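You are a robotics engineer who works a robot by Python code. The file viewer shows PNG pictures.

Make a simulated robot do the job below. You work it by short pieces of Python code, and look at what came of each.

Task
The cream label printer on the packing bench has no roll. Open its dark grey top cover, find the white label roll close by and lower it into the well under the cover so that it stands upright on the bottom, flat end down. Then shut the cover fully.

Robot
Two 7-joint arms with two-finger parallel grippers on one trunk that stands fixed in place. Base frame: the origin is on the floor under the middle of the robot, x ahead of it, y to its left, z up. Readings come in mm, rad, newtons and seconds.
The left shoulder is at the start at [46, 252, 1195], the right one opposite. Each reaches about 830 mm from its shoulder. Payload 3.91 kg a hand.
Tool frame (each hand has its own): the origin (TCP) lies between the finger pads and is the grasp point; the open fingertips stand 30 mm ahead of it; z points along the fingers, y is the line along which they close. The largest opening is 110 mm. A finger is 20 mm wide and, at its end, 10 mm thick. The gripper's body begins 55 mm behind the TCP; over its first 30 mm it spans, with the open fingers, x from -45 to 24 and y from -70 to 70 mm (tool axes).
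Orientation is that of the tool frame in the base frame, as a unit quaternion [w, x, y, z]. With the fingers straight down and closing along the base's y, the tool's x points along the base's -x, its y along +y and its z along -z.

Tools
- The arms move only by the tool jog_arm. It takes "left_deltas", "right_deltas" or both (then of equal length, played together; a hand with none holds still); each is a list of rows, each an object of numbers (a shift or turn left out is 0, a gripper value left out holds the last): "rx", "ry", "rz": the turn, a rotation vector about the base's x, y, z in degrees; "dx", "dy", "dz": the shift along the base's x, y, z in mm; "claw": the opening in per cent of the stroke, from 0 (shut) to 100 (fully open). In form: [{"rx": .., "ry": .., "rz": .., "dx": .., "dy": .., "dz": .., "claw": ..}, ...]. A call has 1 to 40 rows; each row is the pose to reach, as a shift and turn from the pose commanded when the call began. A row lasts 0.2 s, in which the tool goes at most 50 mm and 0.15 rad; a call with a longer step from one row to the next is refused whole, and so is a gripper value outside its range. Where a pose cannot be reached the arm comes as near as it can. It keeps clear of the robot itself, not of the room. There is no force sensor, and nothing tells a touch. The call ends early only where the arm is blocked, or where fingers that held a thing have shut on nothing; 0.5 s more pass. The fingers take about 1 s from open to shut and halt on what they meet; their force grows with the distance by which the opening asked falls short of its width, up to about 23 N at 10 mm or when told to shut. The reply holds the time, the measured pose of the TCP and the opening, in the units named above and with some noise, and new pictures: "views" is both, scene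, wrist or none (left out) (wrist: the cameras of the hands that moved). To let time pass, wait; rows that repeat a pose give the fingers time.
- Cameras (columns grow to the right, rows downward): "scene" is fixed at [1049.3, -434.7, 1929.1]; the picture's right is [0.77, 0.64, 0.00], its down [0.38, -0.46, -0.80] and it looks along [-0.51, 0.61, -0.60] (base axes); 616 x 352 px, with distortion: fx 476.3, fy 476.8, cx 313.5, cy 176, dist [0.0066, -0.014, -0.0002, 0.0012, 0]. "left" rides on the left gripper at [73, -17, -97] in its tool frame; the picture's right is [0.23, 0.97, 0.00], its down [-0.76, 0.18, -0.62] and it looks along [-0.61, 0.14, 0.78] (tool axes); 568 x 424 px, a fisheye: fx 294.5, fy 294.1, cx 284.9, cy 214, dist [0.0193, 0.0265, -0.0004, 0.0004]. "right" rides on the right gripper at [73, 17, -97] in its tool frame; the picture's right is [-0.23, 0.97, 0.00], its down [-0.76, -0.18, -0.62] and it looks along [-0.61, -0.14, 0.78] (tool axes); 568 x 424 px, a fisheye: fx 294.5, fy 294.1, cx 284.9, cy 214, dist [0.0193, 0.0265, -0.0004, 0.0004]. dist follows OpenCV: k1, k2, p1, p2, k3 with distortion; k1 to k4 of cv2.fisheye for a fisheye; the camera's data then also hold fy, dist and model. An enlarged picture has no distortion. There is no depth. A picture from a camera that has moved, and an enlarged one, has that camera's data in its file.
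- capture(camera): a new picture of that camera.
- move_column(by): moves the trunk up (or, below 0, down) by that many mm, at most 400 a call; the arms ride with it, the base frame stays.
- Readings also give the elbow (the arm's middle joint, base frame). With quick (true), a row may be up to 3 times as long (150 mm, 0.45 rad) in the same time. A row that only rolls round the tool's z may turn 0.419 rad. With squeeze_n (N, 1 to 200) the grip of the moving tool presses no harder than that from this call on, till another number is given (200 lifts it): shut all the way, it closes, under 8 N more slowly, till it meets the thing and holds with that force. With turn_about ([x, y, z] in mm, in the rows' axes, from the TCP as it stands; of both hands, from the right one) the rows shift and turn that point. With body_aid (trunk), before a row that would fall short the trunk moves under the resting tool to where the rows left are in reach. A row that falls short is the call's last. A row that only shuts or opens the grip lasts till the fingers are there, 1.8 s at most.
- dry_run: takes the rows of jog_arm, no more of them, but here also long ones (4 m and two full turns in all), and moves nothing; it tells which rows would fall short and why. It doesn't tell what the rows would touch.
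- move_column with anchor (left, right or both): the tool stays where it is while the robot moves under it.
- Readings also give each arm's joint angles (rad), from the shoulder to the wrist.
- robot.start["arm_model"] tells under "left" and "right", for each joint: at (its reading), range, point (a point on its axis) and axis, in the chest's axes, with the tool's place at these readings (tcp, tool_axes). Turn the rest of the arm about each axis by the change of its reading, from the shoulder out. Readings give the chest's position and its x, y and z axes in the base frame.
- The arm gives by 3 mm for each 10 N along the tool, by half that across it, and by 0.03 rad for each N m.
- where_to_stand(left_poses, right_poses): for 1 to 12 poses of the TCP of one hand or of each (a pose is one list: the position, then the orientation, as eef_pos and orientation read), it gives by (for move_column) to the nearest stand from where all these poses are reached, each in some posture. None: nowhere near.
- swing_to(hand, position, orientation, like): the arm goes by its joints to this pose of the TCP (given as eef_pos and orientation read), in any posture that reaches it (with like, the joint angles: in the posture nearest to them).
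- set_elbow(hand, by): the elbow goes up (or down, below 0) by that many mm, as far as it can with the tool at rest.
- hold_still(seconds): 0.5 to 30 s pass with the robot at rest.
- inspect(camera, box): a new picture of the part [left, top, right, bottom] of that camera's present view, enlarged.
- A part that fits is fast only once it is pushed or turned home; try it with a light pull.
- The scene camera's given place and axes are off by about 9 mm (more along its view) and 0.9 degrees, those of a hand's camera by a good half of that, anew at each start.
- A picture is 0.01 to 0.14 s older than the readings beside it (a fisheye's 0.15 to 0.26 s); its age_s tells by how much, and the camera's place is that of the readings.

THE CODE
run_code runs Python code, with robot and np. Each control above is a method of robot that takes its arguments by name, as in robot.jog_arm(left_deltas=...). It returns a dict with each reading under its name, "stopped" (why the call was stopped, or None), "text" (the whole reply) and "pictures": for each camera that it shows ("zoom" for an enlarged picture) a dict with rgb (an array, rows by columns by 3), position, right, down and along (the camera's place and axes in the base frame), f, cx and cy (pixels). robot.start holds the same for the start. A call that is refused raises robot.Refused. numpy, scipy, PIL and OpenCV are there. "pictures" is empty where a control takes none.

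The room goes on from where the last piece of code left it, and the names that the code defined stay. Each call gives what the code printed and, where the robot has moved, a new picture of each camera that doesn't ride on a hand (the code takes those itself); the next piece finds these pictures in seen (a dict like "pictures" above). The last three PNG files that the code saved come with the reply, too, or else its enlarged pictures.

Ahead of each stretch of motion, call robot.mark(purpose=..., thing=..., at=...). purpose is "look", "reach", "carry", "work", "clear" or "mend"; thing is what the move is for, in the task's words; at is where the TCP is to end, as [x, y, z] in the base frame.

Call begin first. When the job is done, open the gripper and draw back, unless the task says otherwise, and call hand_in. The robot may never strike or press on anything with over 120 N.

Request:
begin()

```text
The code runs in /workdir/runs/start0.
time: 0.0
left_eef_pos: [221.7, 290.1, 1373.7]
left_orientation: [0.0, 0.0, 1.0, 0.0]
left_gripper_width: 110.2
left_joint angles: [0.496, 2.269, 0.803, 1.95, -0.473, 1.943, -2.269]
left_elbow: [32.7, 495.2, 1425.7]
right_eef_pos: [294.6, 50.4, 1334.9]
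right_orientation: [0.0, 0.0, 1.0, 0.0]
right_gripper_width: 109.8
right_joint angles: [2.477, -0.014, -1.1, 1.484, -1.0, 2.011, -1.377]
right_elbow: [321.0, -221.1, 1383.6]
trunk travel left (down, up): [-452.0, 62.0]
chest position: [27.0, 0.8, 1200.9]
chest axes: [[0.9381, 0.0002, -0.3463], [-0.0002, 1.0, 0.0], [0.3463, 0.0001, 0.9381]]
at 0 s; pictures: scene
```

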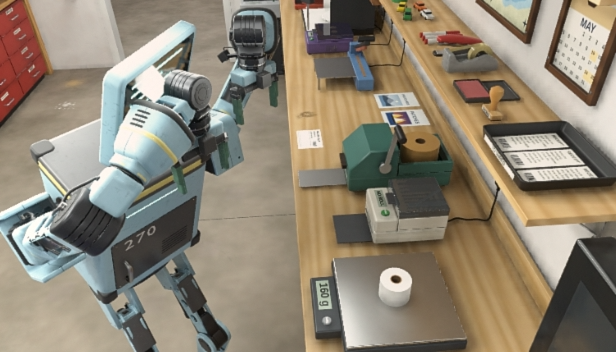

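```python
from PIL import Image
print(robot.start.keys())
print(robot.start['arm_model'])
p=robot.start['pictures']['scene']
print({k:v for k,v in p.items() if k!='rgb'})
r=robot.inspect(camera='scene',box=[325,160,475,260]); z1=r['pictures']['zoom']
print(r['text']); print({k:v for k,v in z1.items() if k!='rgb'}, z1['rgb'].shape)
Image.fromarray(z1['rgb']).save('z1.png')
r=robot.capture(camera='left'); L0=r['pictures']['left']; Image.fromarray(L0['rgb']).save('l0.png')
r=robot.capture(camera='right'); R0=r['pictures']['right']; Image.fromarray(R0['rgb']).save('r0.png')
print({k:v for k,v in R0.items() if k!='rgb'})
```

```text
dict_keys(['stopped', 'text', 'time', 'left_eef_pos', 'left_orientation', 'left_gripper_width', 'left_joint angles', 'left_elbow', 'right_eef_pos', 'right_orientation', 'right_gripper_width', 'right_joint angles', 'right_elbow', 'trunk travel left (down, up)', 'chest position', 'chest axes', 'pictures', 'arm_model'])
{'left': {'at': [0.49655, 2.26875, 0.8032, 1.94971, -0.47281, 1.9429, -2.26963], 'range': [[-1.15192, 2.96706], [-0.40143, 2.56563], [-2.56563, 2.56563], [0.03491, 2.51327], [-2.86234, 2.86234], [-2.00713, 2.00713], [-3.00197, 3.00197]], 'point': [[20.0, 182.0, 0.0], [20.0, 252.0, 0.0], [-10.6, 328.5, 56.4], [-71.5, 493.1, 212.5], [-33.2, 439.2, 291.3], [57.9, 290.3, 405.9], [77.0, 290.3, 354.3]], 'axis': [[0.0, -1.0, 0.0], [0.8792, 0.0, 0.4764], [0.3062, -0.7661, -0.5651], [0.8861, 0.4463, -0.1249], [-0.4364, 0.713, -0.5487], [0.7179, 0.6436, 0.2653], [-0.3465, -0.0001, 0.938]], 'slides': [False, False, False, False, False, False, False], 'tcp': [123.8, 290.3, 227.7], 'tool_axes': [[-0.938, -0.0002, -0.3465], [-0.0002, 1.0, 0.0], [0.3465, 0.0001, -0.938]]}, 'right': {'at': [2.47715, -0.01449, -1.09938, 1.48266, -0.9999, 2.00992, -1.37759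], 'range': [[-1.15192, 2.96706], [-0.40143, 2.56563], [-2.56563, 2.56563], [0.03491, 2.51327], [-2.86234, 2.86234], [-2.00713, 2.00713], [-3.00197, 3.00197]], 'point': [[20.0, -182.0, 0.0], [20.0, -252.0, 0.0], [81.6, -250.5, 78.6], [214.2, -220.4, 270.1], [203.1, -135.0, 326.1], [138.4, 50.7, 396.7], [157.5, 50.6, 345.1]], 'axis': [[0.0, -1.0, 0.0], [0.7873, 0.0, -0.6166], [0.6165, 0.0146, 0.7872], [-0.6974, -0.4541, 0.5545], [-0.3099, 0.8887, 0.338], [-0.9206, -0.1916, -0.3402], [0.3467, -0.0008, -0.938]], 'slides': [False, False, False, False, False, False, False], 'tcp': [204.3, 50.5, 218.5], 'tool_axes': [[-0.938, 0.0003, -0.3467], [0.0006, 1.0, -0.0007], [0.3467, -0.0008, -0.938]]}}
{'position': array([1049.3, -434.7, 1929.1]), 'right': array([0.7694, 0.6388, 0.    ]), 'down': array([ 0.3839, -0.4623, -0.7993]), 'along': array([-0.5106,  0.615 , -0.6009]), 'f': 476.3, 'cx': 313.5, 'cy': 176.0, 'fy': 476.8, 'dist': array([ 0.0066, -0.014 , -0.0002,  0.0012,  0.    ]), 'model': 'radial', 'age_s': 0.015}
3.53 times; it has an f, cx and cy of its own
{'position': array([1049.3, -434.7, 1929.1]), 'right': array([0.7694, 0.6388, 0.    ]), 'down': array([ 0.3839, -0.4623, -0.7993]), 'along': array([-0.5106,  0.615 , -0.6009]), 'f': 1682.6, 'cx': 2.9, 'cy': 56.4, 'age_s': 0.015} (353, 616, 3)
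{'position': array([ 222.3,   69.7, 1433.4]), 'right': array([2.288e-01, 9.734e-01, 8.000e-04]), 'down': array([ 0.7602, -0.1792,  0.6245]), 'along': array([ 0.608 , -0.1423, -0.7811]), 'f': 294.5, 'cx': 284.9, 'cy': 214.0, 'fy': 294.1, 'dist': array([ 0.0193,  0.0265, -0.0004,  0.0004]), 'model': 'fisheye', 'age_s': 0.194}
at 0 s; pictures: z1.png, l0.png, r0.png
```

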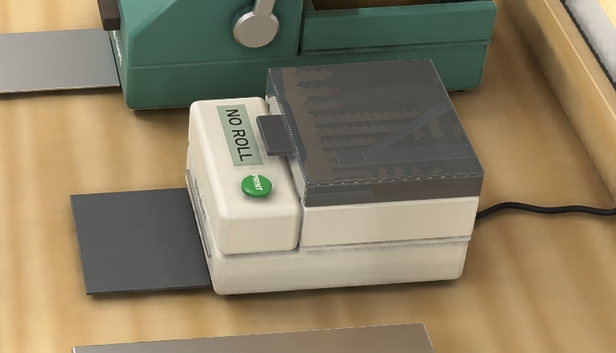

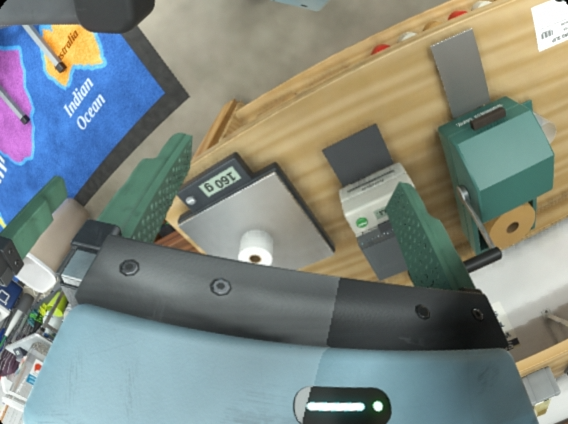

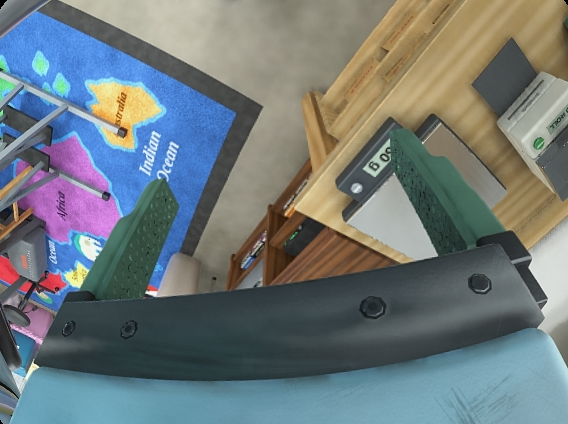

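```python
import cv2
def ray(p,u,v):
    K=np.array([[p['f'],0,p['cx']],[0,p.get('fy',p['f']),p['cy']],[0,0,1.]])
    pt=np.array([[[u,v]]],float)
    m=p.get('model')
    if m=='fisheye': x,y=cv2.fisheye.undistortPoints(pt,K,np.array(p['dist'],float))[0,0]
    elif m=='radial': x,y=cv2.undistortPoints(pt,K,np.array(p['dist'],float))[0,0]
    else: x,y=(u-p['cx'])/p['f'],(v-p['cy'])/p.get('fy',p['f'])
    d=x*np.array(p['right'])+y*np.array(p['down'])+np.array(p['along'])
    return np.array(p['position'],float),d/np.linalg.norm(d)
def proj(p,X):
    X=np.atleast_2d(np.array(X,float))-p['position']
    c=np.stack([X@p['right'],X@p['down'],X@p['along']],1)
    K=np.array([[p['f'],0,p['cx']],[0,p.get('fy',p['f']),p['cy']],[0,0,1.]])
    m=p.get('model')
    if m=='fisheye': return cv2.fisheye.projectPoints(c[None],np.zeros(3),np.zeros(3),K,np.array(p['dist'],float))[0][0]
    d=np.array(p['dist'],float) if m=='radial' else np.zeros(5)
    return cv2.projectPoints(c,np.zeros(3),np.zeros(3),K,d)[0][:,0]
def tri(*obs):
    A=np.zeros((3,3));b=np.zeros(3);rs=[]
    for p,u,v in obs:
        o,d=ray(p,u,v);M=np.eye(3)-np.outer(d,d);A+=M;b+=M@o;rs.append((o,M))
    X=np.linalg.solve(A,b)
    return X.round(1),[round(float(np.linalg.norm(M@(X-o))),1) for o,M in rs]
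def onz(p,u,v,z):
    o,d=ray(p,u,v);return (o+d*(z-o[2])/d[2]).round(1)
def zoom(cam,box,name,scale=1):
    z=robot.inspect(camera=cam,box=box)['pictures']['zoom']
    im=Image.fromarray(z['rgb'])
    if scale!=1:
        im=im.resize((im.width*scale,im.height*scale),Image.BICUBIC)
        z=dict(z);z['f']*=scale;z['cx']=(z['cx']+.5)*scale-.5;z['cy']=(z['cy']+.5)*scale-.5;z['rgb']=np.array(im)
    im.save(name+'.png');return z
zs=zoom('scene',[345,170,465,250],'zs',2)
zl=zoom('left',[315,115,435,290],'zl',2)
zr=zoom('right',[460,30,568,210],'zr',2)
for z in (zs,zl,zr): print({k:v for k,v in z.items() if k!='rgb'})
```

```text
{'position': array([1049.3, -434.7, 1929.1]), 'right': array([0.7694, 0.6388, 0.    ]), 'down': array([ 0.3839, -0.4623, -0.7993]), 'along': array([-0.5106,  0.615 , -0.6009]), 'f': 4207.4, 'cx': -190.9, 'cy': 53.1, 'age_s': 0.015}
{'position': array([ 148.6,  272.7, 1468.8]), 'right': array([-0.2267,  0.9739,  0.001 ]), 'down': array([0.7618, 0.1767, 0.6233]), 'along': array([ 0.6069,  0.1421, -0.7819]), 'f': 1699.6, 'cx': -9.1, 'cy': 647.1, 'age_s': 0.236}
{'position': array([ 222.3,   69.7, 1433.4]), 'right': array([2.288e-01, 9.734e-01, 8.000e-04]), 'down': array([ 0.7602, -0.1792,  0.6245]), 'along': array([ 0.608 , -0.1423, -0.7811]), 'f': 1122.2, 'cx': -692.5, 'cy': 1153.1, 'age_s': 0.194}
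at 0 s; pictures: zs.png, zl.png, zr.png
```

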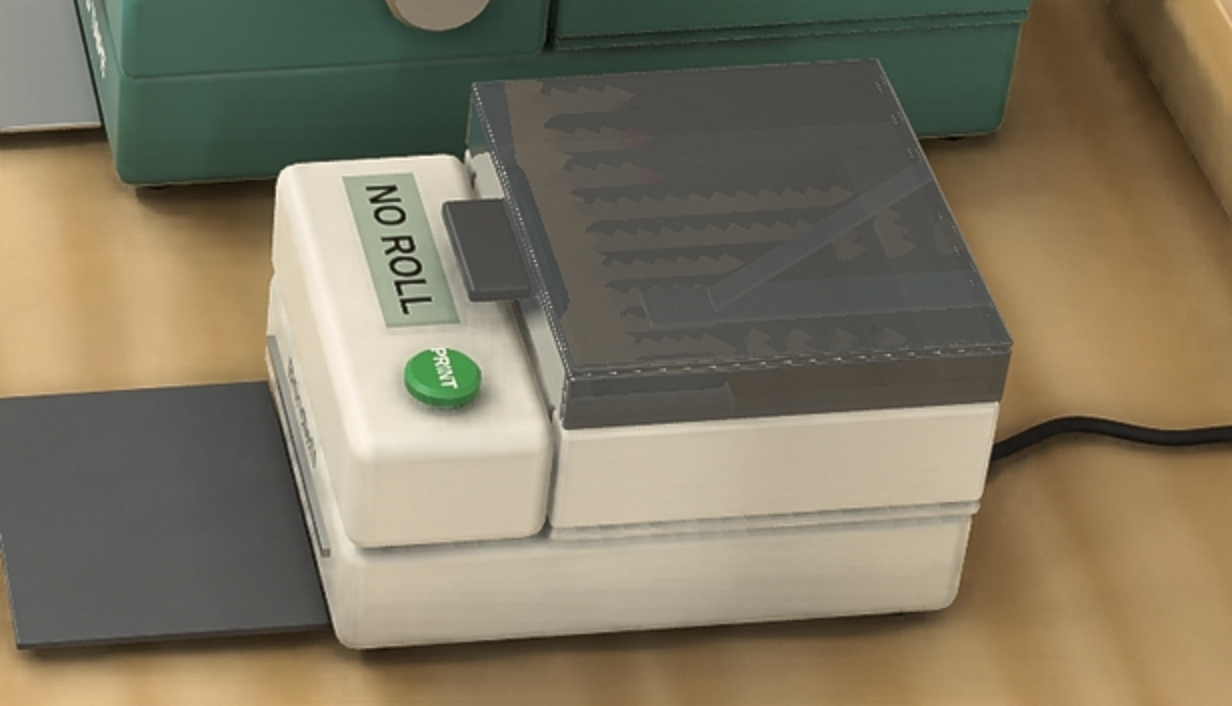

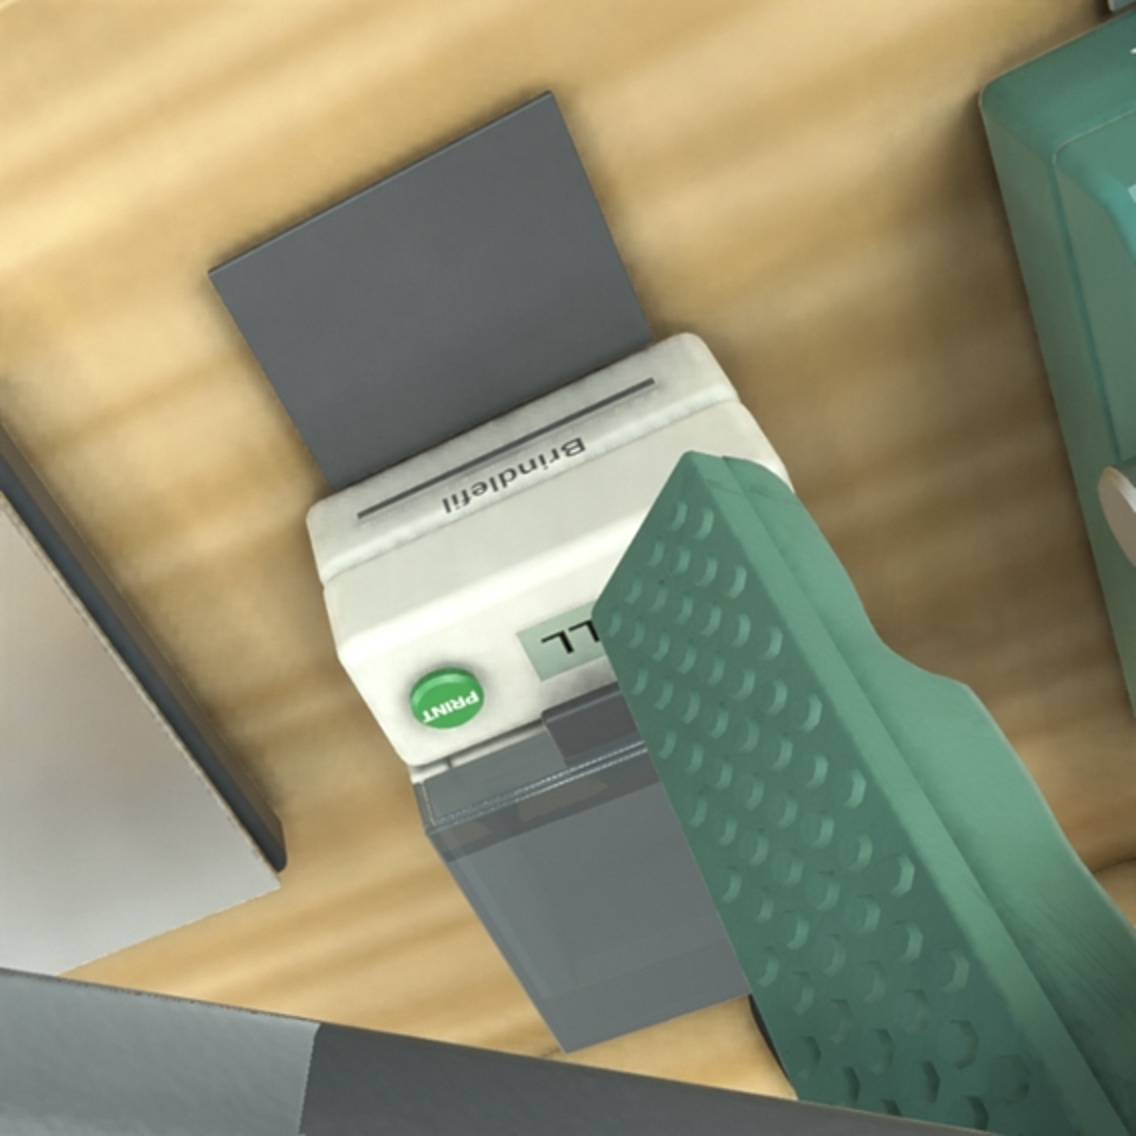

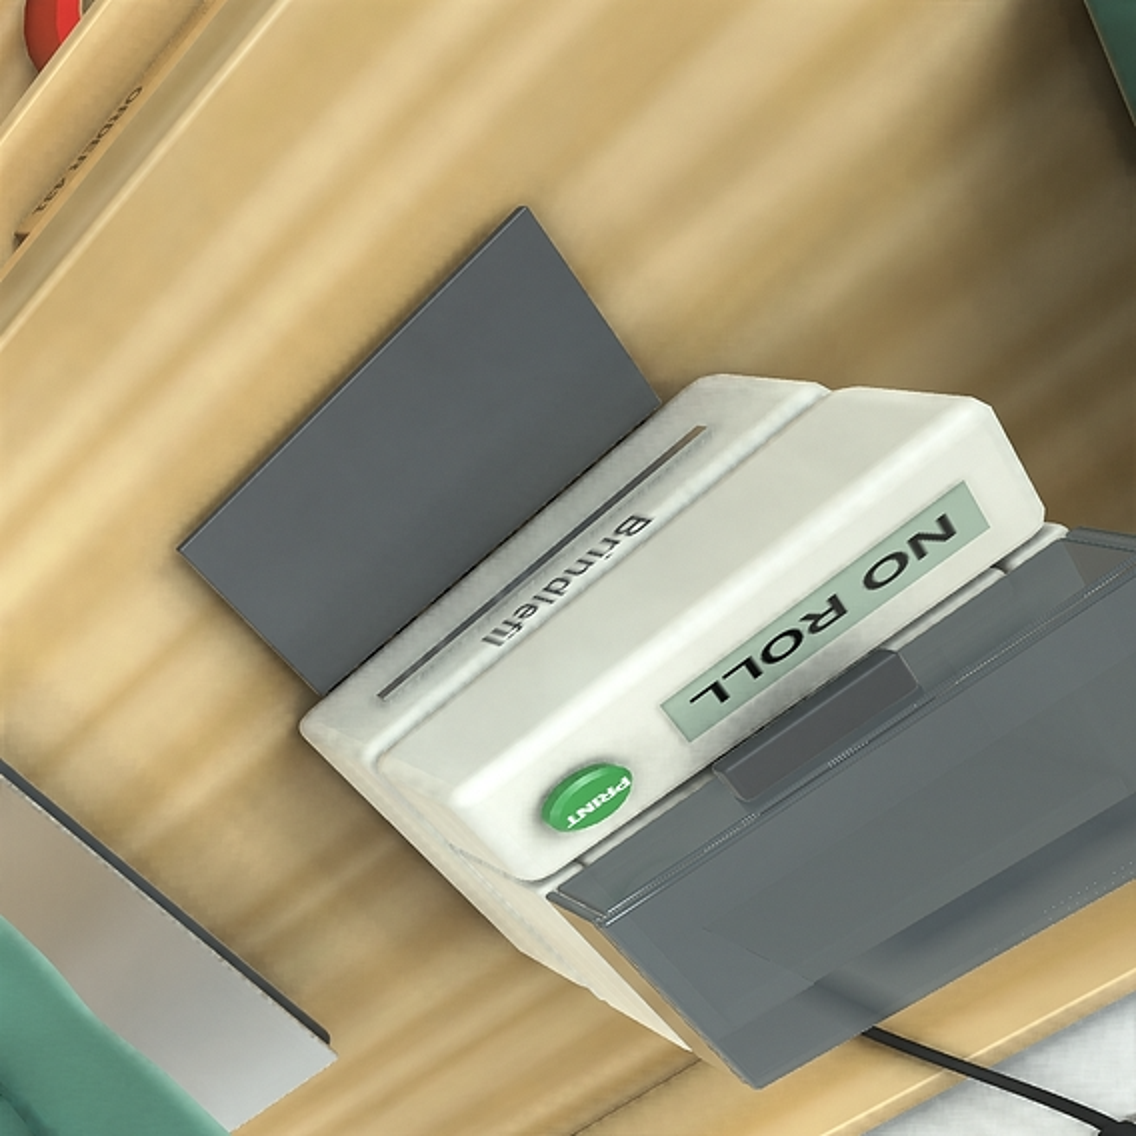

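```python
F={
'print':[(zs,443,372),(zl,447,704),(zr,591,802)],
'cov_FR_top':[(zs,569,378),(zl,427,830),(zr,600,925)],
'cov_BR_top':[(zs,1013,346),(zl,567,1052),(zr,757,1089)],
'cov_FR_bot':[(zs,563,429),(zl,414,782),(zr,547,895)],
'tab_FR_top':[(zs,470,291),(zl,545,719),(zr,720,775)],
'tab_FL_top':[(zs,444,202),(zr,893,653)],
'tab_BR_top':[(zs,530,289),(zl,567,765),(zr,745,801)],
'tab_BL_top':[(zs,503,199),(zr,920,690)],
'disp_FR':[(zs,387,327),(zl,516,632),(zr,660,705)],
'disp_BR':[(zs,460,322),(zl,540,680),(zr,690,742)],
'disp_FL':[(zs,342,177),(zr,964,481)],
'disp_BL':[(zs,412,173),(zr,990,527)],
'tray_FR':[(zs,17,644),(zl,209,273),(zr,178,549)],
'tray_FL':[(zl,551,93),(zr,526,207)],
}
for k,o in F.items(): print(k,tri(*o), tri(*o[1:]) if len(o)==3 else '')
zs2=zoom('scene',[300,240,480,352],'zs2',2)
zl2=zoom('left',[170,140,340,280],'zl2',2)
zs3=zoom('scene',[280,70,616,262],'zs3',2)
```

```text
print (array([519.4, 543. , 975.6]), [2.9, 4.5, 6.7]) (array([502.2, 525.6, 999.7]), [0.9, 0.9])
cov_FR_top (array([565.4, 547.6, 997.3]), [4.1, 3.3, 7.1]) (array([ 548.1,  532.5, 1018.6]), [1.6, 1.6])
cov_BR_top (array([ 674.1,  654.4, 1001.6]), [5.0, 1.8, 6.6]) (array([ 656.7,  639.3, 1019. ]), [1.7, 1.7])
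cov_FR_bot (array([564.7, 548.3, 971.4]), [2.6, 4.3, 6.3]) (array([546.9, 532.1, 993.7]), [1.5, 1.5])
tab_FR_top (array([509.7, 574.6, 987.3]), [3.6, 3.6, 6.9]) (array([ 494.4,  557.7, 1009.4]), [1.6, 1.6])
tab_FL_top (array([472.9, 620.1, 982.2]), [5.9, 5.9]) 
tab_BR_top (array([525.4, 589.8, 988.5]), [4.9, 3.0, 7.0]) (array([ 510. ,  573.3, 1010.3]), [0.4, 0.4])
tab_BL_top (array([489.1, 633.8, 984.7]), [6.9, 6.9]) 
disp_FR (array([486.2, 559.3, 967.3]), [3.2, 4.9, 7.4]) (array([468.8, 539. , 994.6]), [0.7, 0.7])
disp_BR (array([505.1, 577.2, 968.4]), [3.3, 4.8, 7.5]) (array([486.6, 556. , 995.8]), [0.8, 0.8])
disp_FL (array([421.8, 634.2, 960. ]), [6.8, 6.8]) 
disp_BL (array([441. , 651.8, 961.1]), [6.9, 6.9]) 
tray_FR (array([419.5, 430.6, 861.4]), [5.9, 6.9, 5.1]) (array([407. , 416.7, 887.8]), [0.8, 0.8])
tray_FL (array([311.9, 507.2, 897.8]), [1.3, 1.3])
at 0 s; pictures: zs2.png, zl2.png, zs3.png
```

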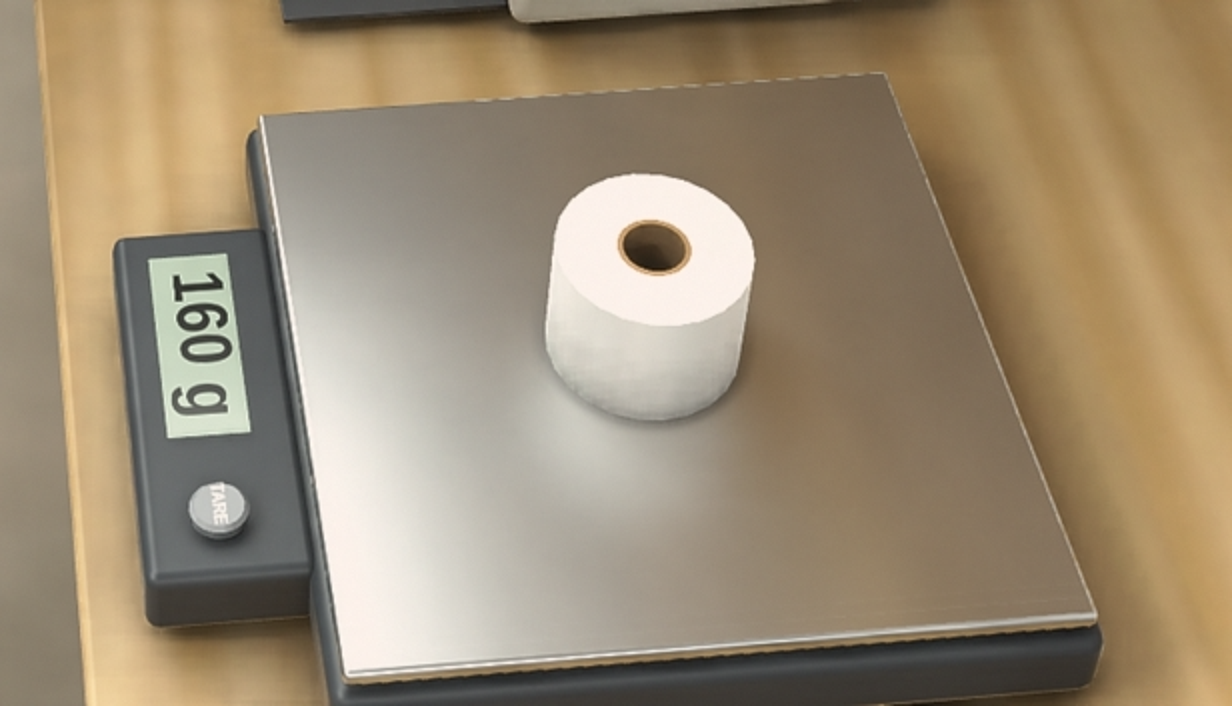

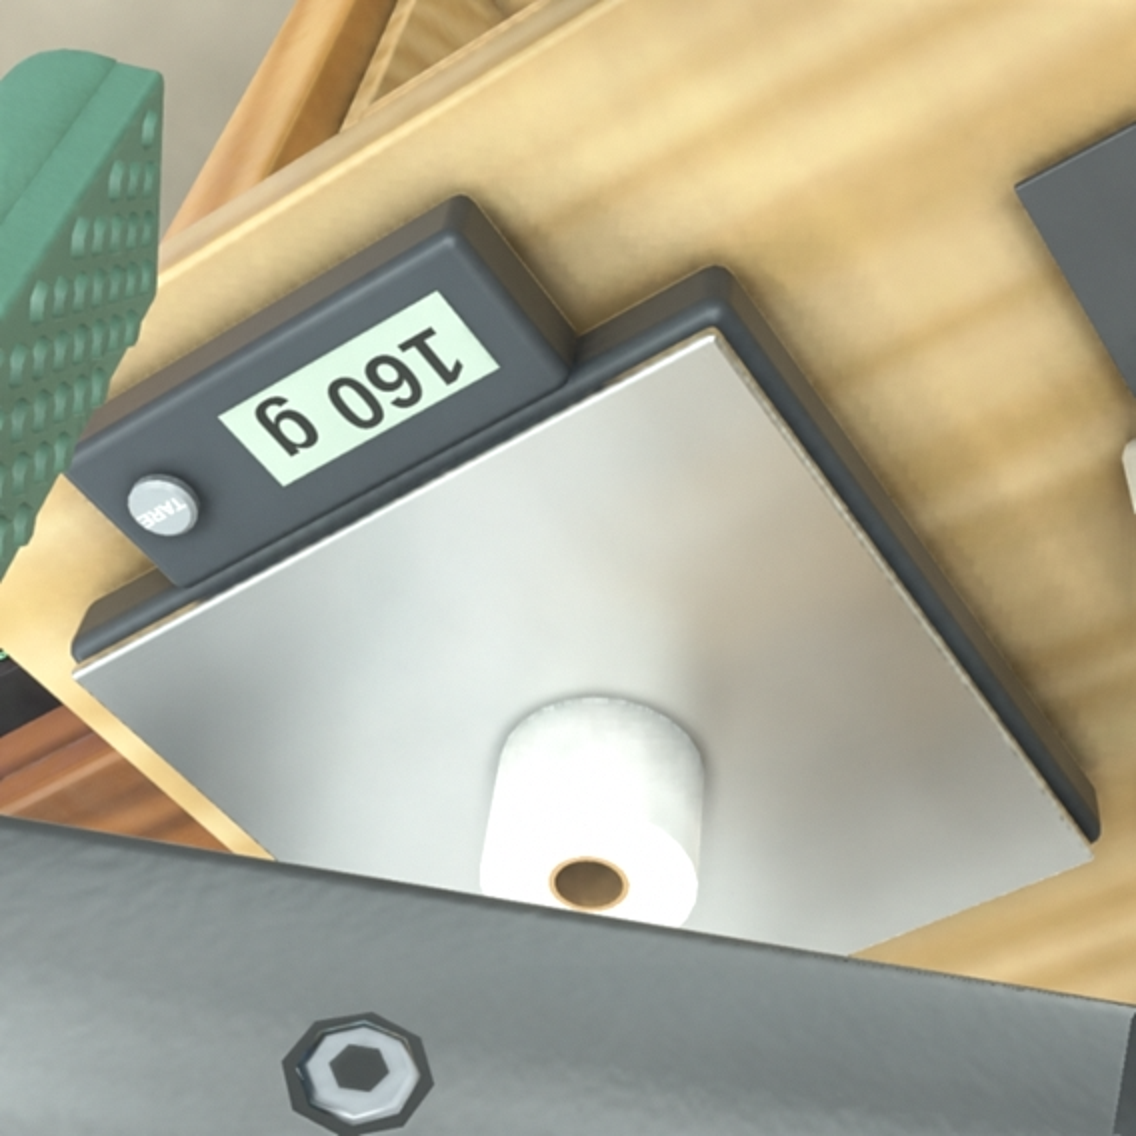

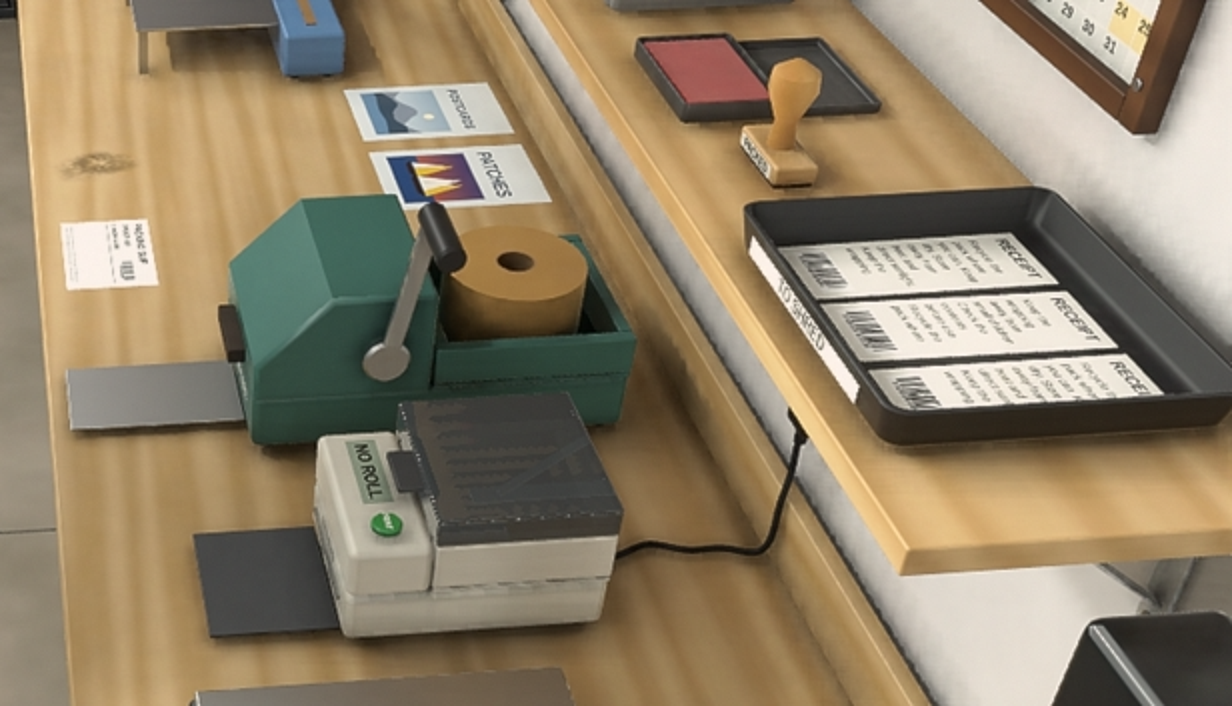

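```python
from scipy.spatial.transform import Rotation as Rot
def Rq(q): return Rot.from_quat([q[1],q[2],q[3],q[0]]).as_matrix()
S=robot.start
def tool(st,h): return np.array(st[h+'_eef_pos'],float),Rq(st[h+'_orientation'])
print(S['left_orientation'],S['right_orientation'])
def draw(z,pts,name,col=(255,0,0),lines=()):
    im=z['rgb'].copy()
    uv=proj(z,pts)
    for u,v in uv:
        if abs(u)<1e4 and abs(v)<1e4: cv2.circle(im,(int(round(u)),int(round(v))),3,col,1)
    for a,b in lines: cv2.line(im,tuple(np.round(uv[a]).astype(int)),tuple(np.round(uv[b]).astype(int)),col,1)
    Image.fromarray(im).save(name+'.png')
tips=np.array([[x,y,30] for y in(-65,-55,55,65) for x in(-10,10)],float)
zfl=zoom('scene',[205,55,305,125],'zfl',2)
t,R=tool(S,'left');draw(zfl,t+tips@R.T,'zfl')
zfr=zoom('scene',[145,130,265,205],'zfr',2)
t,R=tool(S,'right');draw(zfr,t+tips@R.T,'zfr')
zall=zoom('scene',[0,0,330,260],'zall',2)
```

```text
[0.0, 0.0, 1.0, 0.0] [0.0, 0.0, 1.0, 0.0]
at 0 s; pictures: zfl.png, zfr.png, zall.png
```

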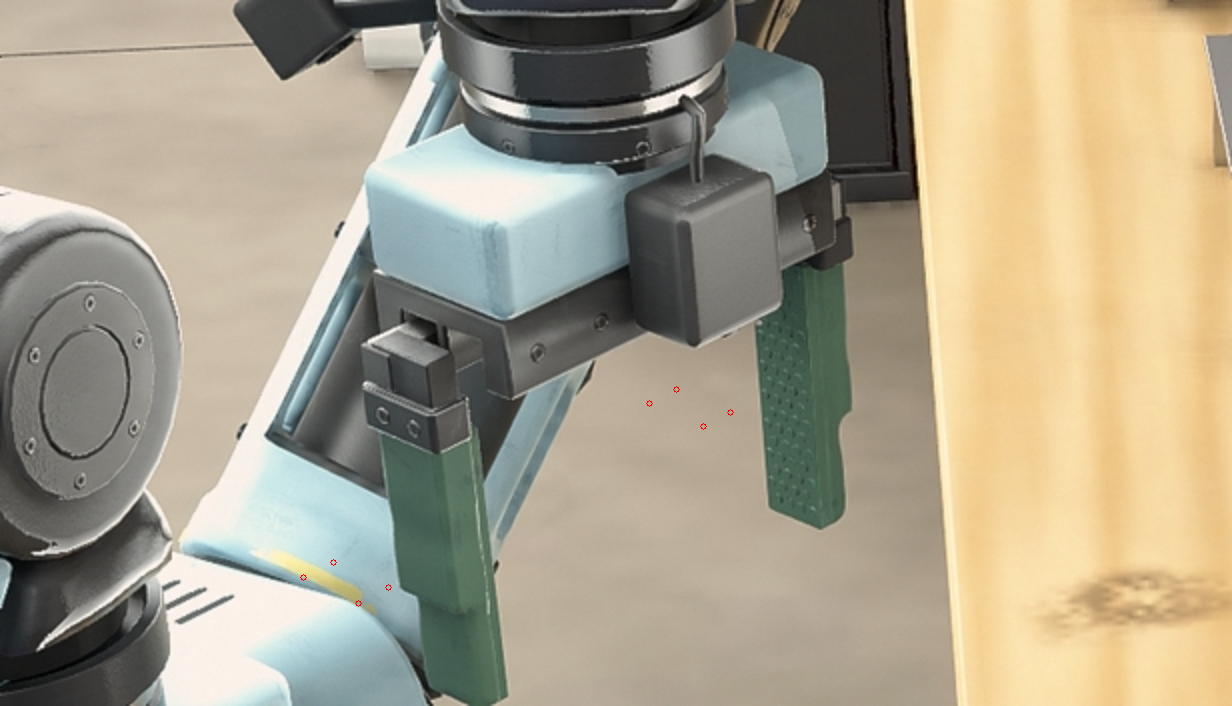

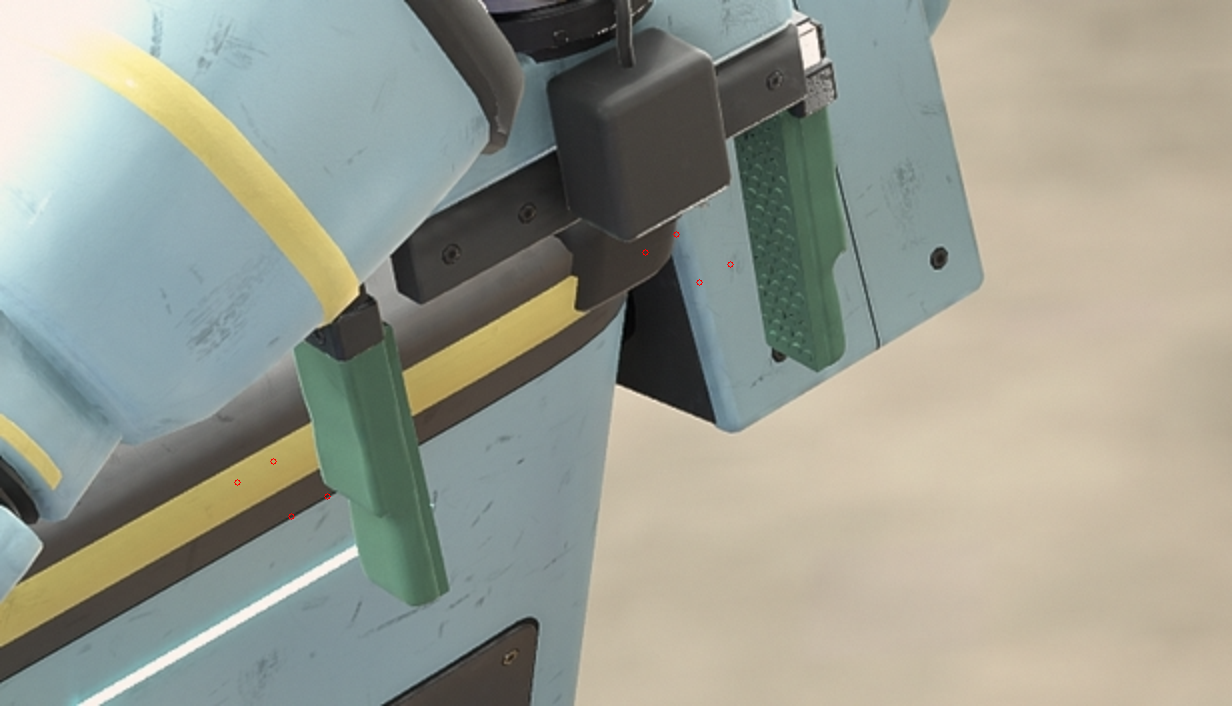

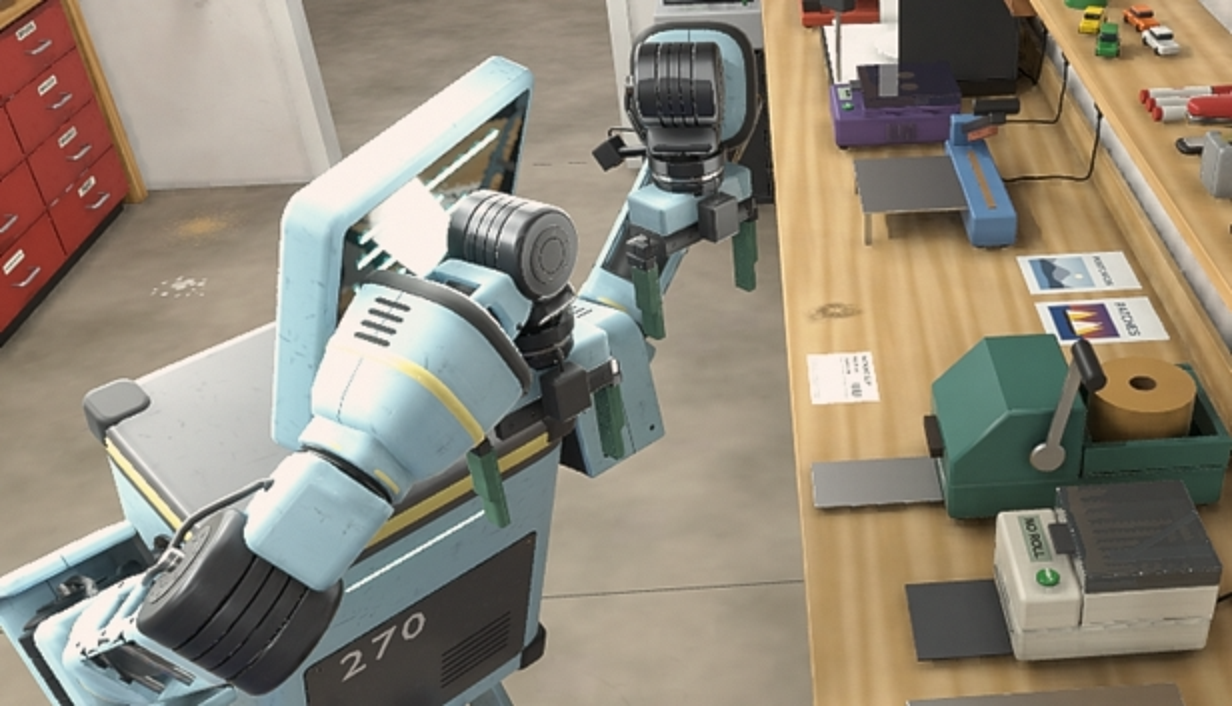

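```python
zlf=zoom('left',[120,100,480,330],'zlf',2)
t,R=tool(S,'left');draw(zlf,t+tips@R.T,'zlf');print(proj(zlf,t+tips@R.T))
zrf=zoom('right',[100,90,480,330],'zrf',2)
t,R=tool(S,'right');draw(zrf,t+tips@R.T,'zrf');print(proj(zrf,t+tips@R.T))
```

```text
[[149.70971202 438.01062912]
 [143.29578865 334.80522042]
 [206.11264843 448.85602325]
 [205.00378739 347.77878065]
 [759.81223937 555.32371234]
 [804.72918942 473.86573514]
 [804.78256727 563.97079637]
 [852.96039179 484.00591829]]
[[267.61354377 570.07742777]
 [222.97363203 496.31330604]
 [308.6559591  561.96390745]
 [266.94270675 486.83153454]
 [813.16912674 462.22860186]
 [812.62098214 369.15799356]
 [864.47629344 452.08588155]
 [868.65779612 357.07385787]]
at 0 s; pictures: zlf.png, zrf.png
```

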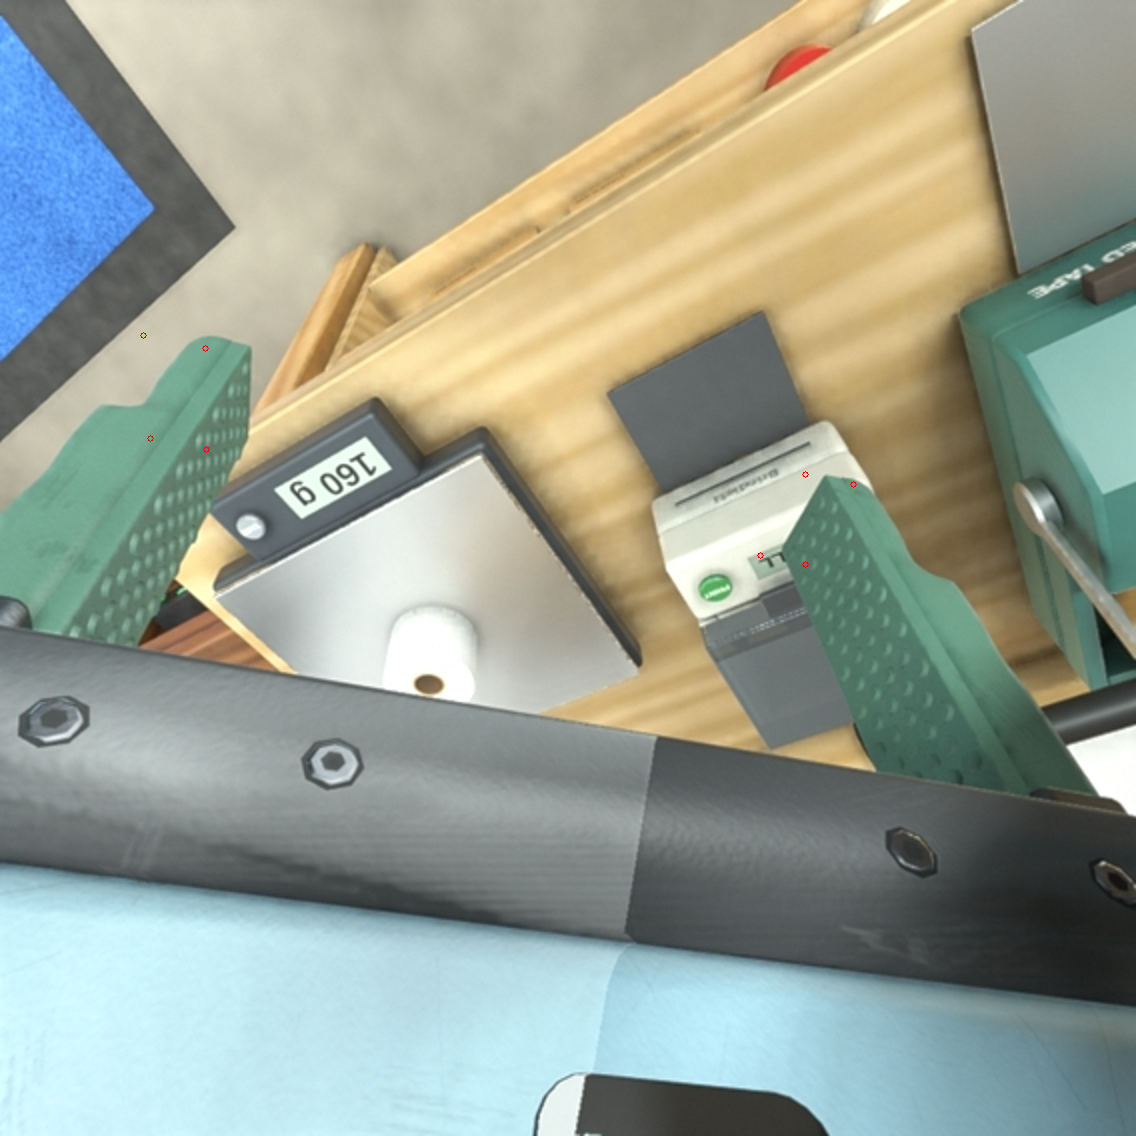

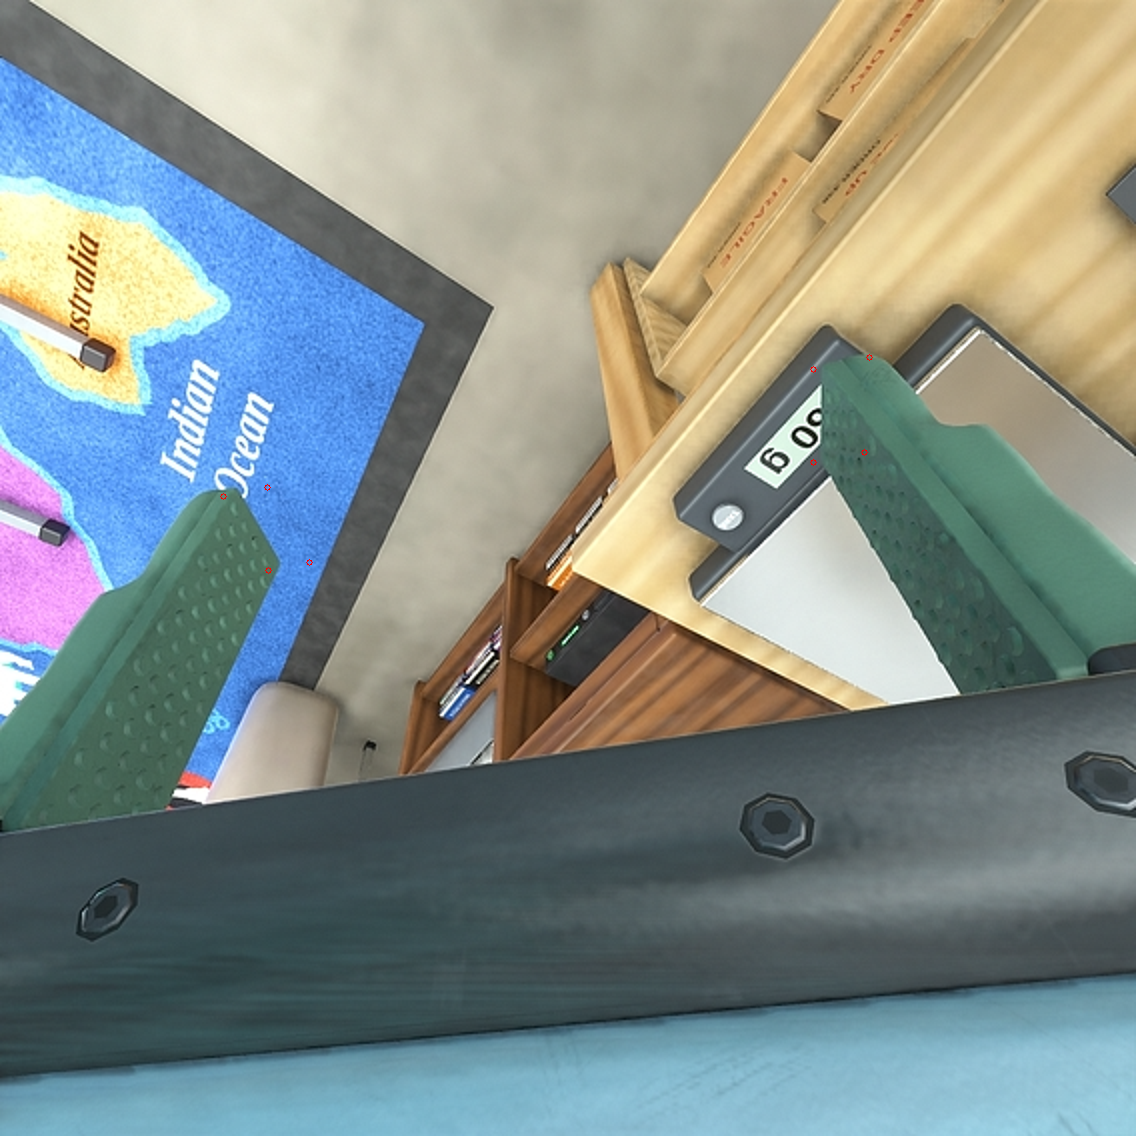

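```python
from scipy.optimize import least_squares
for z in (zs,zs2,zs3,zfl,zfr,zall): z['cam']='scene'
for z in (zl,zl2,zlf,L0): z['cam']='left'
for z in (zr,zrf,R0): z['cam']='right'
CAL={c:np.zeros(6) for c in('scene','left','right')}
def cor(p,cal=None):
    c=(cal or CAL)[p['cam']]
    A=np.stack([p['right'],p['down'],p['along']],1)
    B=A@Rot.from_rotvec(np.radians(c[3:])).as_matrix()
    q=dict(p);q['position']=np.array(p['position'])+A@c[:3];q['right'],q['down'],q['along']=B.T
    return q
F.update({
'roll_top':[(zs2,654.5,247),(zl2,589,883)],
'sc_FL':[(zs2,261,117),(zl2,714,339),(zrf,980,331)],
'sc_BL':[(zs2,886,73),(zl2,1091,857),(zr,335,1056)],
'sc_FR':[(zs2,346,674),(zl2,75,678),(zrf,702,605)],
'tare':[(zs2,219,508),(zl2,162,509),(zrf,728,519)],
'sd_FL':[(zs2,148,259),(zl2,437,291)],
'sd_BL':[(zs2,227,254),(zl2,499,367)],
'sd_FR':[(zs2,168,438),(zl2,218,417),(zrf,745,468)],
'sd_BR':[(zs2,250,432),(zl2,283,487),(zrf,777,490)],
'rug':[(zlf,235,227),(zrf,494,307)],
'rug2':[(zlf,154,208),(zrf,424,323)],
})
TL,TR=tool(S,'left'),tool(S,'right')
# tip obs: (pic, tool pose, sx, y, u, v)
TIP=[(zfl,TL,1,55,770,508),(zfl,TL,-1,55,822,529),(zfl,TL,-1,-55,508,696),
(zfr,TR,1,55,767,343),(zfr,TR,-1,55,819,371),(zfr,TR,-1,-55,449,591),
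(zlf,TL,1,-55,251,346),(zlf,TL,-1,-55,249,440),(zlf,TL,1,55,828,475),(zlf,TL,-1,55,784,548),
(zrf,TR,1,-55,238,491),(zrf,TR,-1,-55,279,563),(zrf,TR,1,55,822,364),(zrf,TR,-1,55,822,455)]
SCR=[(zlf,TL,1,-1,54,720),(zlf,TL,0,-1,333,762),(zlf,TL,0,1,912,852),(zlf,TL,1,1,1120,881),
(zrf,TR,0,-1,107,909),(zrf,TR,0,1,777,824),(zrf,TR,1,1,1106,781),(R0,TR,1,-1,68,328)]
LEV=[['cov_FR_top','cov_BR_top'],['disp_FR','disp_BR','disp_FL','disp_BL'],['sc_FL','sc_BL','sc_FR'],['sd_FL','sd_BL','sd_FR','sd_BR'],['tray_FR','tray_FL'],['tab_FR_top','tab_FL_top','tab_BR_top','tab_BL_top']]
def ang(p,X,u,v):
    o,d=ray(p,u,v);w=X-o;n=np.linalg.norm(w);return np.cross(d,w/n),n
def BA():
    names=list(F)
    X0=np.array([tri(*[(cor(p),u,v) for p,u,v in F[k]])[0] for k in names])
    def res(x):
        cal={c:x[6*i:6*i+6] for i,c in enumerate(CAL)}
        hw,tz=x[18:20];sc=x[20:26].reshape(2,3);X=dict(zip(names,x[26:].reshape(-1,3)))
        r=[cal['scene']/[7,7,12,.8,.8,.8],cal['left']/[3.5,3.5,3.5,.4,.4,.4],cal['right']/[3.5,3.5,3.5,.4,.4,.4],[(hw-9.5)/1,(tz-30)/.7]]
        cache={}
        def C(p):
            if id(p) not in cache: cache[id(p)]=cor(p,cal)
            return cache[id(p)]
        for k in names:
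            for p,u,v in F[k]:
                e,n=ang(C(p),X[k],u,v);r.append(e/np.hypot(.0008,.6/n))
        for p,(t,R),sx,y,u,v in TIP:
            e,n=ang(C(p),t+R@[sx*hw,y,tz],u,v);r.append(e*n/.7)
        for p,(t,R),i,s,u,v in SCR:
            e,n=ang(C(p),t+R@(sc[i]*[1,s,1]),u,v);r.append(e*n/.5)
        for g in LEV:
            zz=np.array([X[k][2] for k in g]);r.append((zz-zz.mean())/.5)
        r.append([(X['rug'][2]-5)/4,(X['rug2'][2]-5)/4])
        return np.concatenate(r)
    x0=np.concatenate([*CAL.values(),[9.5,30,22,35,-65,22,60,-65],X0.ravel()])
    s=least_squares(res,x0,loss='soft_l1',x_scale='jac')
    for i,c in enumerate(CAL): CAL[c]=s.x[6*i:6*i+6]
    print('cost',s.cost,len(s.fun),np.abs(s.fun).max());print({c:v.round(2) for c,v in CAL.items()},s.x[18:26].round(1))
    return dict(zip(names,s.x[26:].reshape(-1,3)))
np.set_printoptions(suppress=True,precision=3)
P=BA()
for k,v in P.items(): print(k,v.round(1),tri(*[(cor(p),u,w) for p,u,w in F[k]])[1])
```

```text
cost 29.28050205782056 302 2.6610232173405
{'scene': array([-1.18, -5.11, -9.44,  0.85, -1.32,  0.26]), 'left': array([-5.85,  1.73, -4.76,  0.04,  0.01, -0.57]), 'right': array([ 1.01, -1.25,  9.31,  0.01,  0.61, -0.26])} [  9.3  30.1  22.1  25.1 -62.8  22.5  45.4 -62.9]
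print [ 494.4  515.6 1009.5] [0.2, 0.0, 0.3]
cov_FR_top [ 538.8  522.3 1028.2] [0.9, 0.5, 0.5]
cov_BR_top [ 644.1  628.2 1028.3] [0.2, 0.0, 0.1]
cov_FR_bot [ 538.   522.3 1003.8] [0.3, 0.4, 0.1]
tab_FR_top [ 484.9  545.1 1021.2] [0.5, 0.9, 1.2]
tab_FL_top [ 450.6  579.6 1021.3] [0.6, 0.6]
tab_BR_top [ 500.   560.4 1021.3] [0.9, 2.1, 1.3]
tab_BL_top [ 466.3  595.5 1021.4] [0.2, 0.2]
disp_FR [ 462.3  529.1 1003.6] [0.4, 0.2, 0.2]
disp_BR [ 480.3  546.8 1003.7] [0.6, 0.4, 0.3]
disp_FL [ 402.7  589.3 1003.8] [0.0, 0.0]
disp_BL [ 420.6  607.3 1003.7] [0.0, 0.0]
tray_FR [399.9 405.2 907.1] [0.2, 0.6, 0.5]
tray_FL [309.5 497.4 907.2] [0.1, 0.1]
roll_top [ 658.9  316.4 1005.3] [0.6, 0.6]
sc_FL [456.9 317.2 946. ] [0.4, 0.5, 0.2]
sc_BL [658.7 519.1 945.8] [1.6, 0.8, 1.1]
sc_FR [658.7 114.3 945.6] [0.2, 0.5, 0.4]
tare [573.8 143.  942.3] [0.1, 0.2, 0.3]
sd_FL [466.1 226.3 937.7] [0.3, 0.3]
sd_BL [490.2 250.2 937.7] [0.1, 0.1]
sd_FR [533.  159.5 937.6] [0.2, 0.3, 0.4]
sd_BR [557.8 183.1 937.7] [0.4, 0.3, 0.6]
rug [ 648.9 -124.5    5.6] [1.0, 1.0]
rug2 [ 649.2 -265.9    5.3] [0.0, 0.0]
at 0 s; pictures: none, as the robot has not moved
```

```python
_zoom=zoom
def zoom(cam,box,name,scale=1):
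    z=_zoom(cam,box,name,scale);z['cam']=cam;return z
U=np.array([1,1,0])/2**.5;W=np.array([-1,1,0])/2**.5;Z=np.array([0,0,1.])
Bm=np.stack([U,W,Z],1)
def uw(X): return (np.array(X)@Bm).round(1)
def xyz(u,w,z): return Bm@np.array([u,w,z],float)
def onw(p,a,b,w):
    o,d=ray(cor(p),a,b);return uw(o+d*(w-o@W)/(d@W))
def onu(p,a,b,u):
    o,d=ray(cor(p),a,b);return uw(o+d*(u-o@U)/(d@U))
def oz(p,a,b,z): return uw(onz(cor(p),a,b,z))
for k,v in P.items(): print(k,uw(v))
print('cov FL,BL',oz(zs,472,83,1028.2),oz(zs,879,59,1028.2))
print('cov BR bot',onw(zs,1001,402,-11.5),'wall bot',onw(zs,982,500,-11.5),onw(zs,553,528,-11.5),'base bot',onw(zs,950,608,-11.5))
print('tab bot',onw(zs,472,301,42.5),onw(zs,470,291,42.5),onw(zs,528,298,42.5))
print('roll',[np.linalg.norm(onz(cor(zs2),a,b,1005.3)-P['roll_top']) for a,b in[(554,245),(755,255),(640,173),(665,325)]])
zt=zoom('scene',[365,175,425,215],'zt',2)
zh=zoom('scene',[410,170,470,225],'zh',2)
zsh=zoom('left',[440,180,568,424],'zsh',2)
```

```text
print [ 714.1   15.  1009.5]
cov_FR_top [ 750.3  -11.7 1028.2]
cov_BR_top [ 899.7  -11.3 1028.3]
cov_FR_bot [ 749.7  -11.1 1003.8]
tab_FR_top [ 728.3   42.6 1021.2]
tab_FL_top [ 728.5   91.2 1021.3]
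tab_BR_top [ 749.8   42.7 1021.3]
tab_BL_top [ 750.8   91.4 1021.4]
disp_FR [ 701.    47.2 1003.6]
disp_BR [ 726.3   47.  1003.7]
disp_FL [ 701.5  132.  1003.8]
disp_BL [ 726.8  132.  1003.7]
tray_FR [569.3   3.7 907.1]
tray_FL [570.6 132.8 907.2]
roll_top [ 689.7 -242.2 1005.3]
sc_FL [547.4 -98.8 946. ]
sc_BL [832.8 -98.7 945.8]
sc_FR [ 546.6 -385.   945.6]
tare [ 506.9 -304.6  942.3]
sd_FL [ 489.6 -169.6  937.7]
sd_BL [ 523.6 -169.7  937.7]
sd_FR [ 489.7 -264.1  937.6]
sd_BR [ 523.9 -264.9  937.7]
rug [ 370.8 -546.9    5.6]
rug2 [ 271.1 -647.1    5.3]
cov FL,BL [ 750.8  151.6 1028.2] [ 900.7  151.3 1028.2]
cov BR bot [ 899.1  -11.5 1003.8] wall bot [899.2 -11.5 959.6] [750.4 -11.5 959.7] base bot [895.3 -11.5 909.3]
tab bot [ 729.2   42.5 1017.2] [ 728.2   42.5 1021.7] [ 748.6   42.5 1016.9]
roll [np.float64(39.811161401974886), np.float64(40.81284546649698), np.float64(41.16177720789483), np.float64(39.566843182703074)]
at 0 s; pictures: zt.png, zh.png, zsh.png
```

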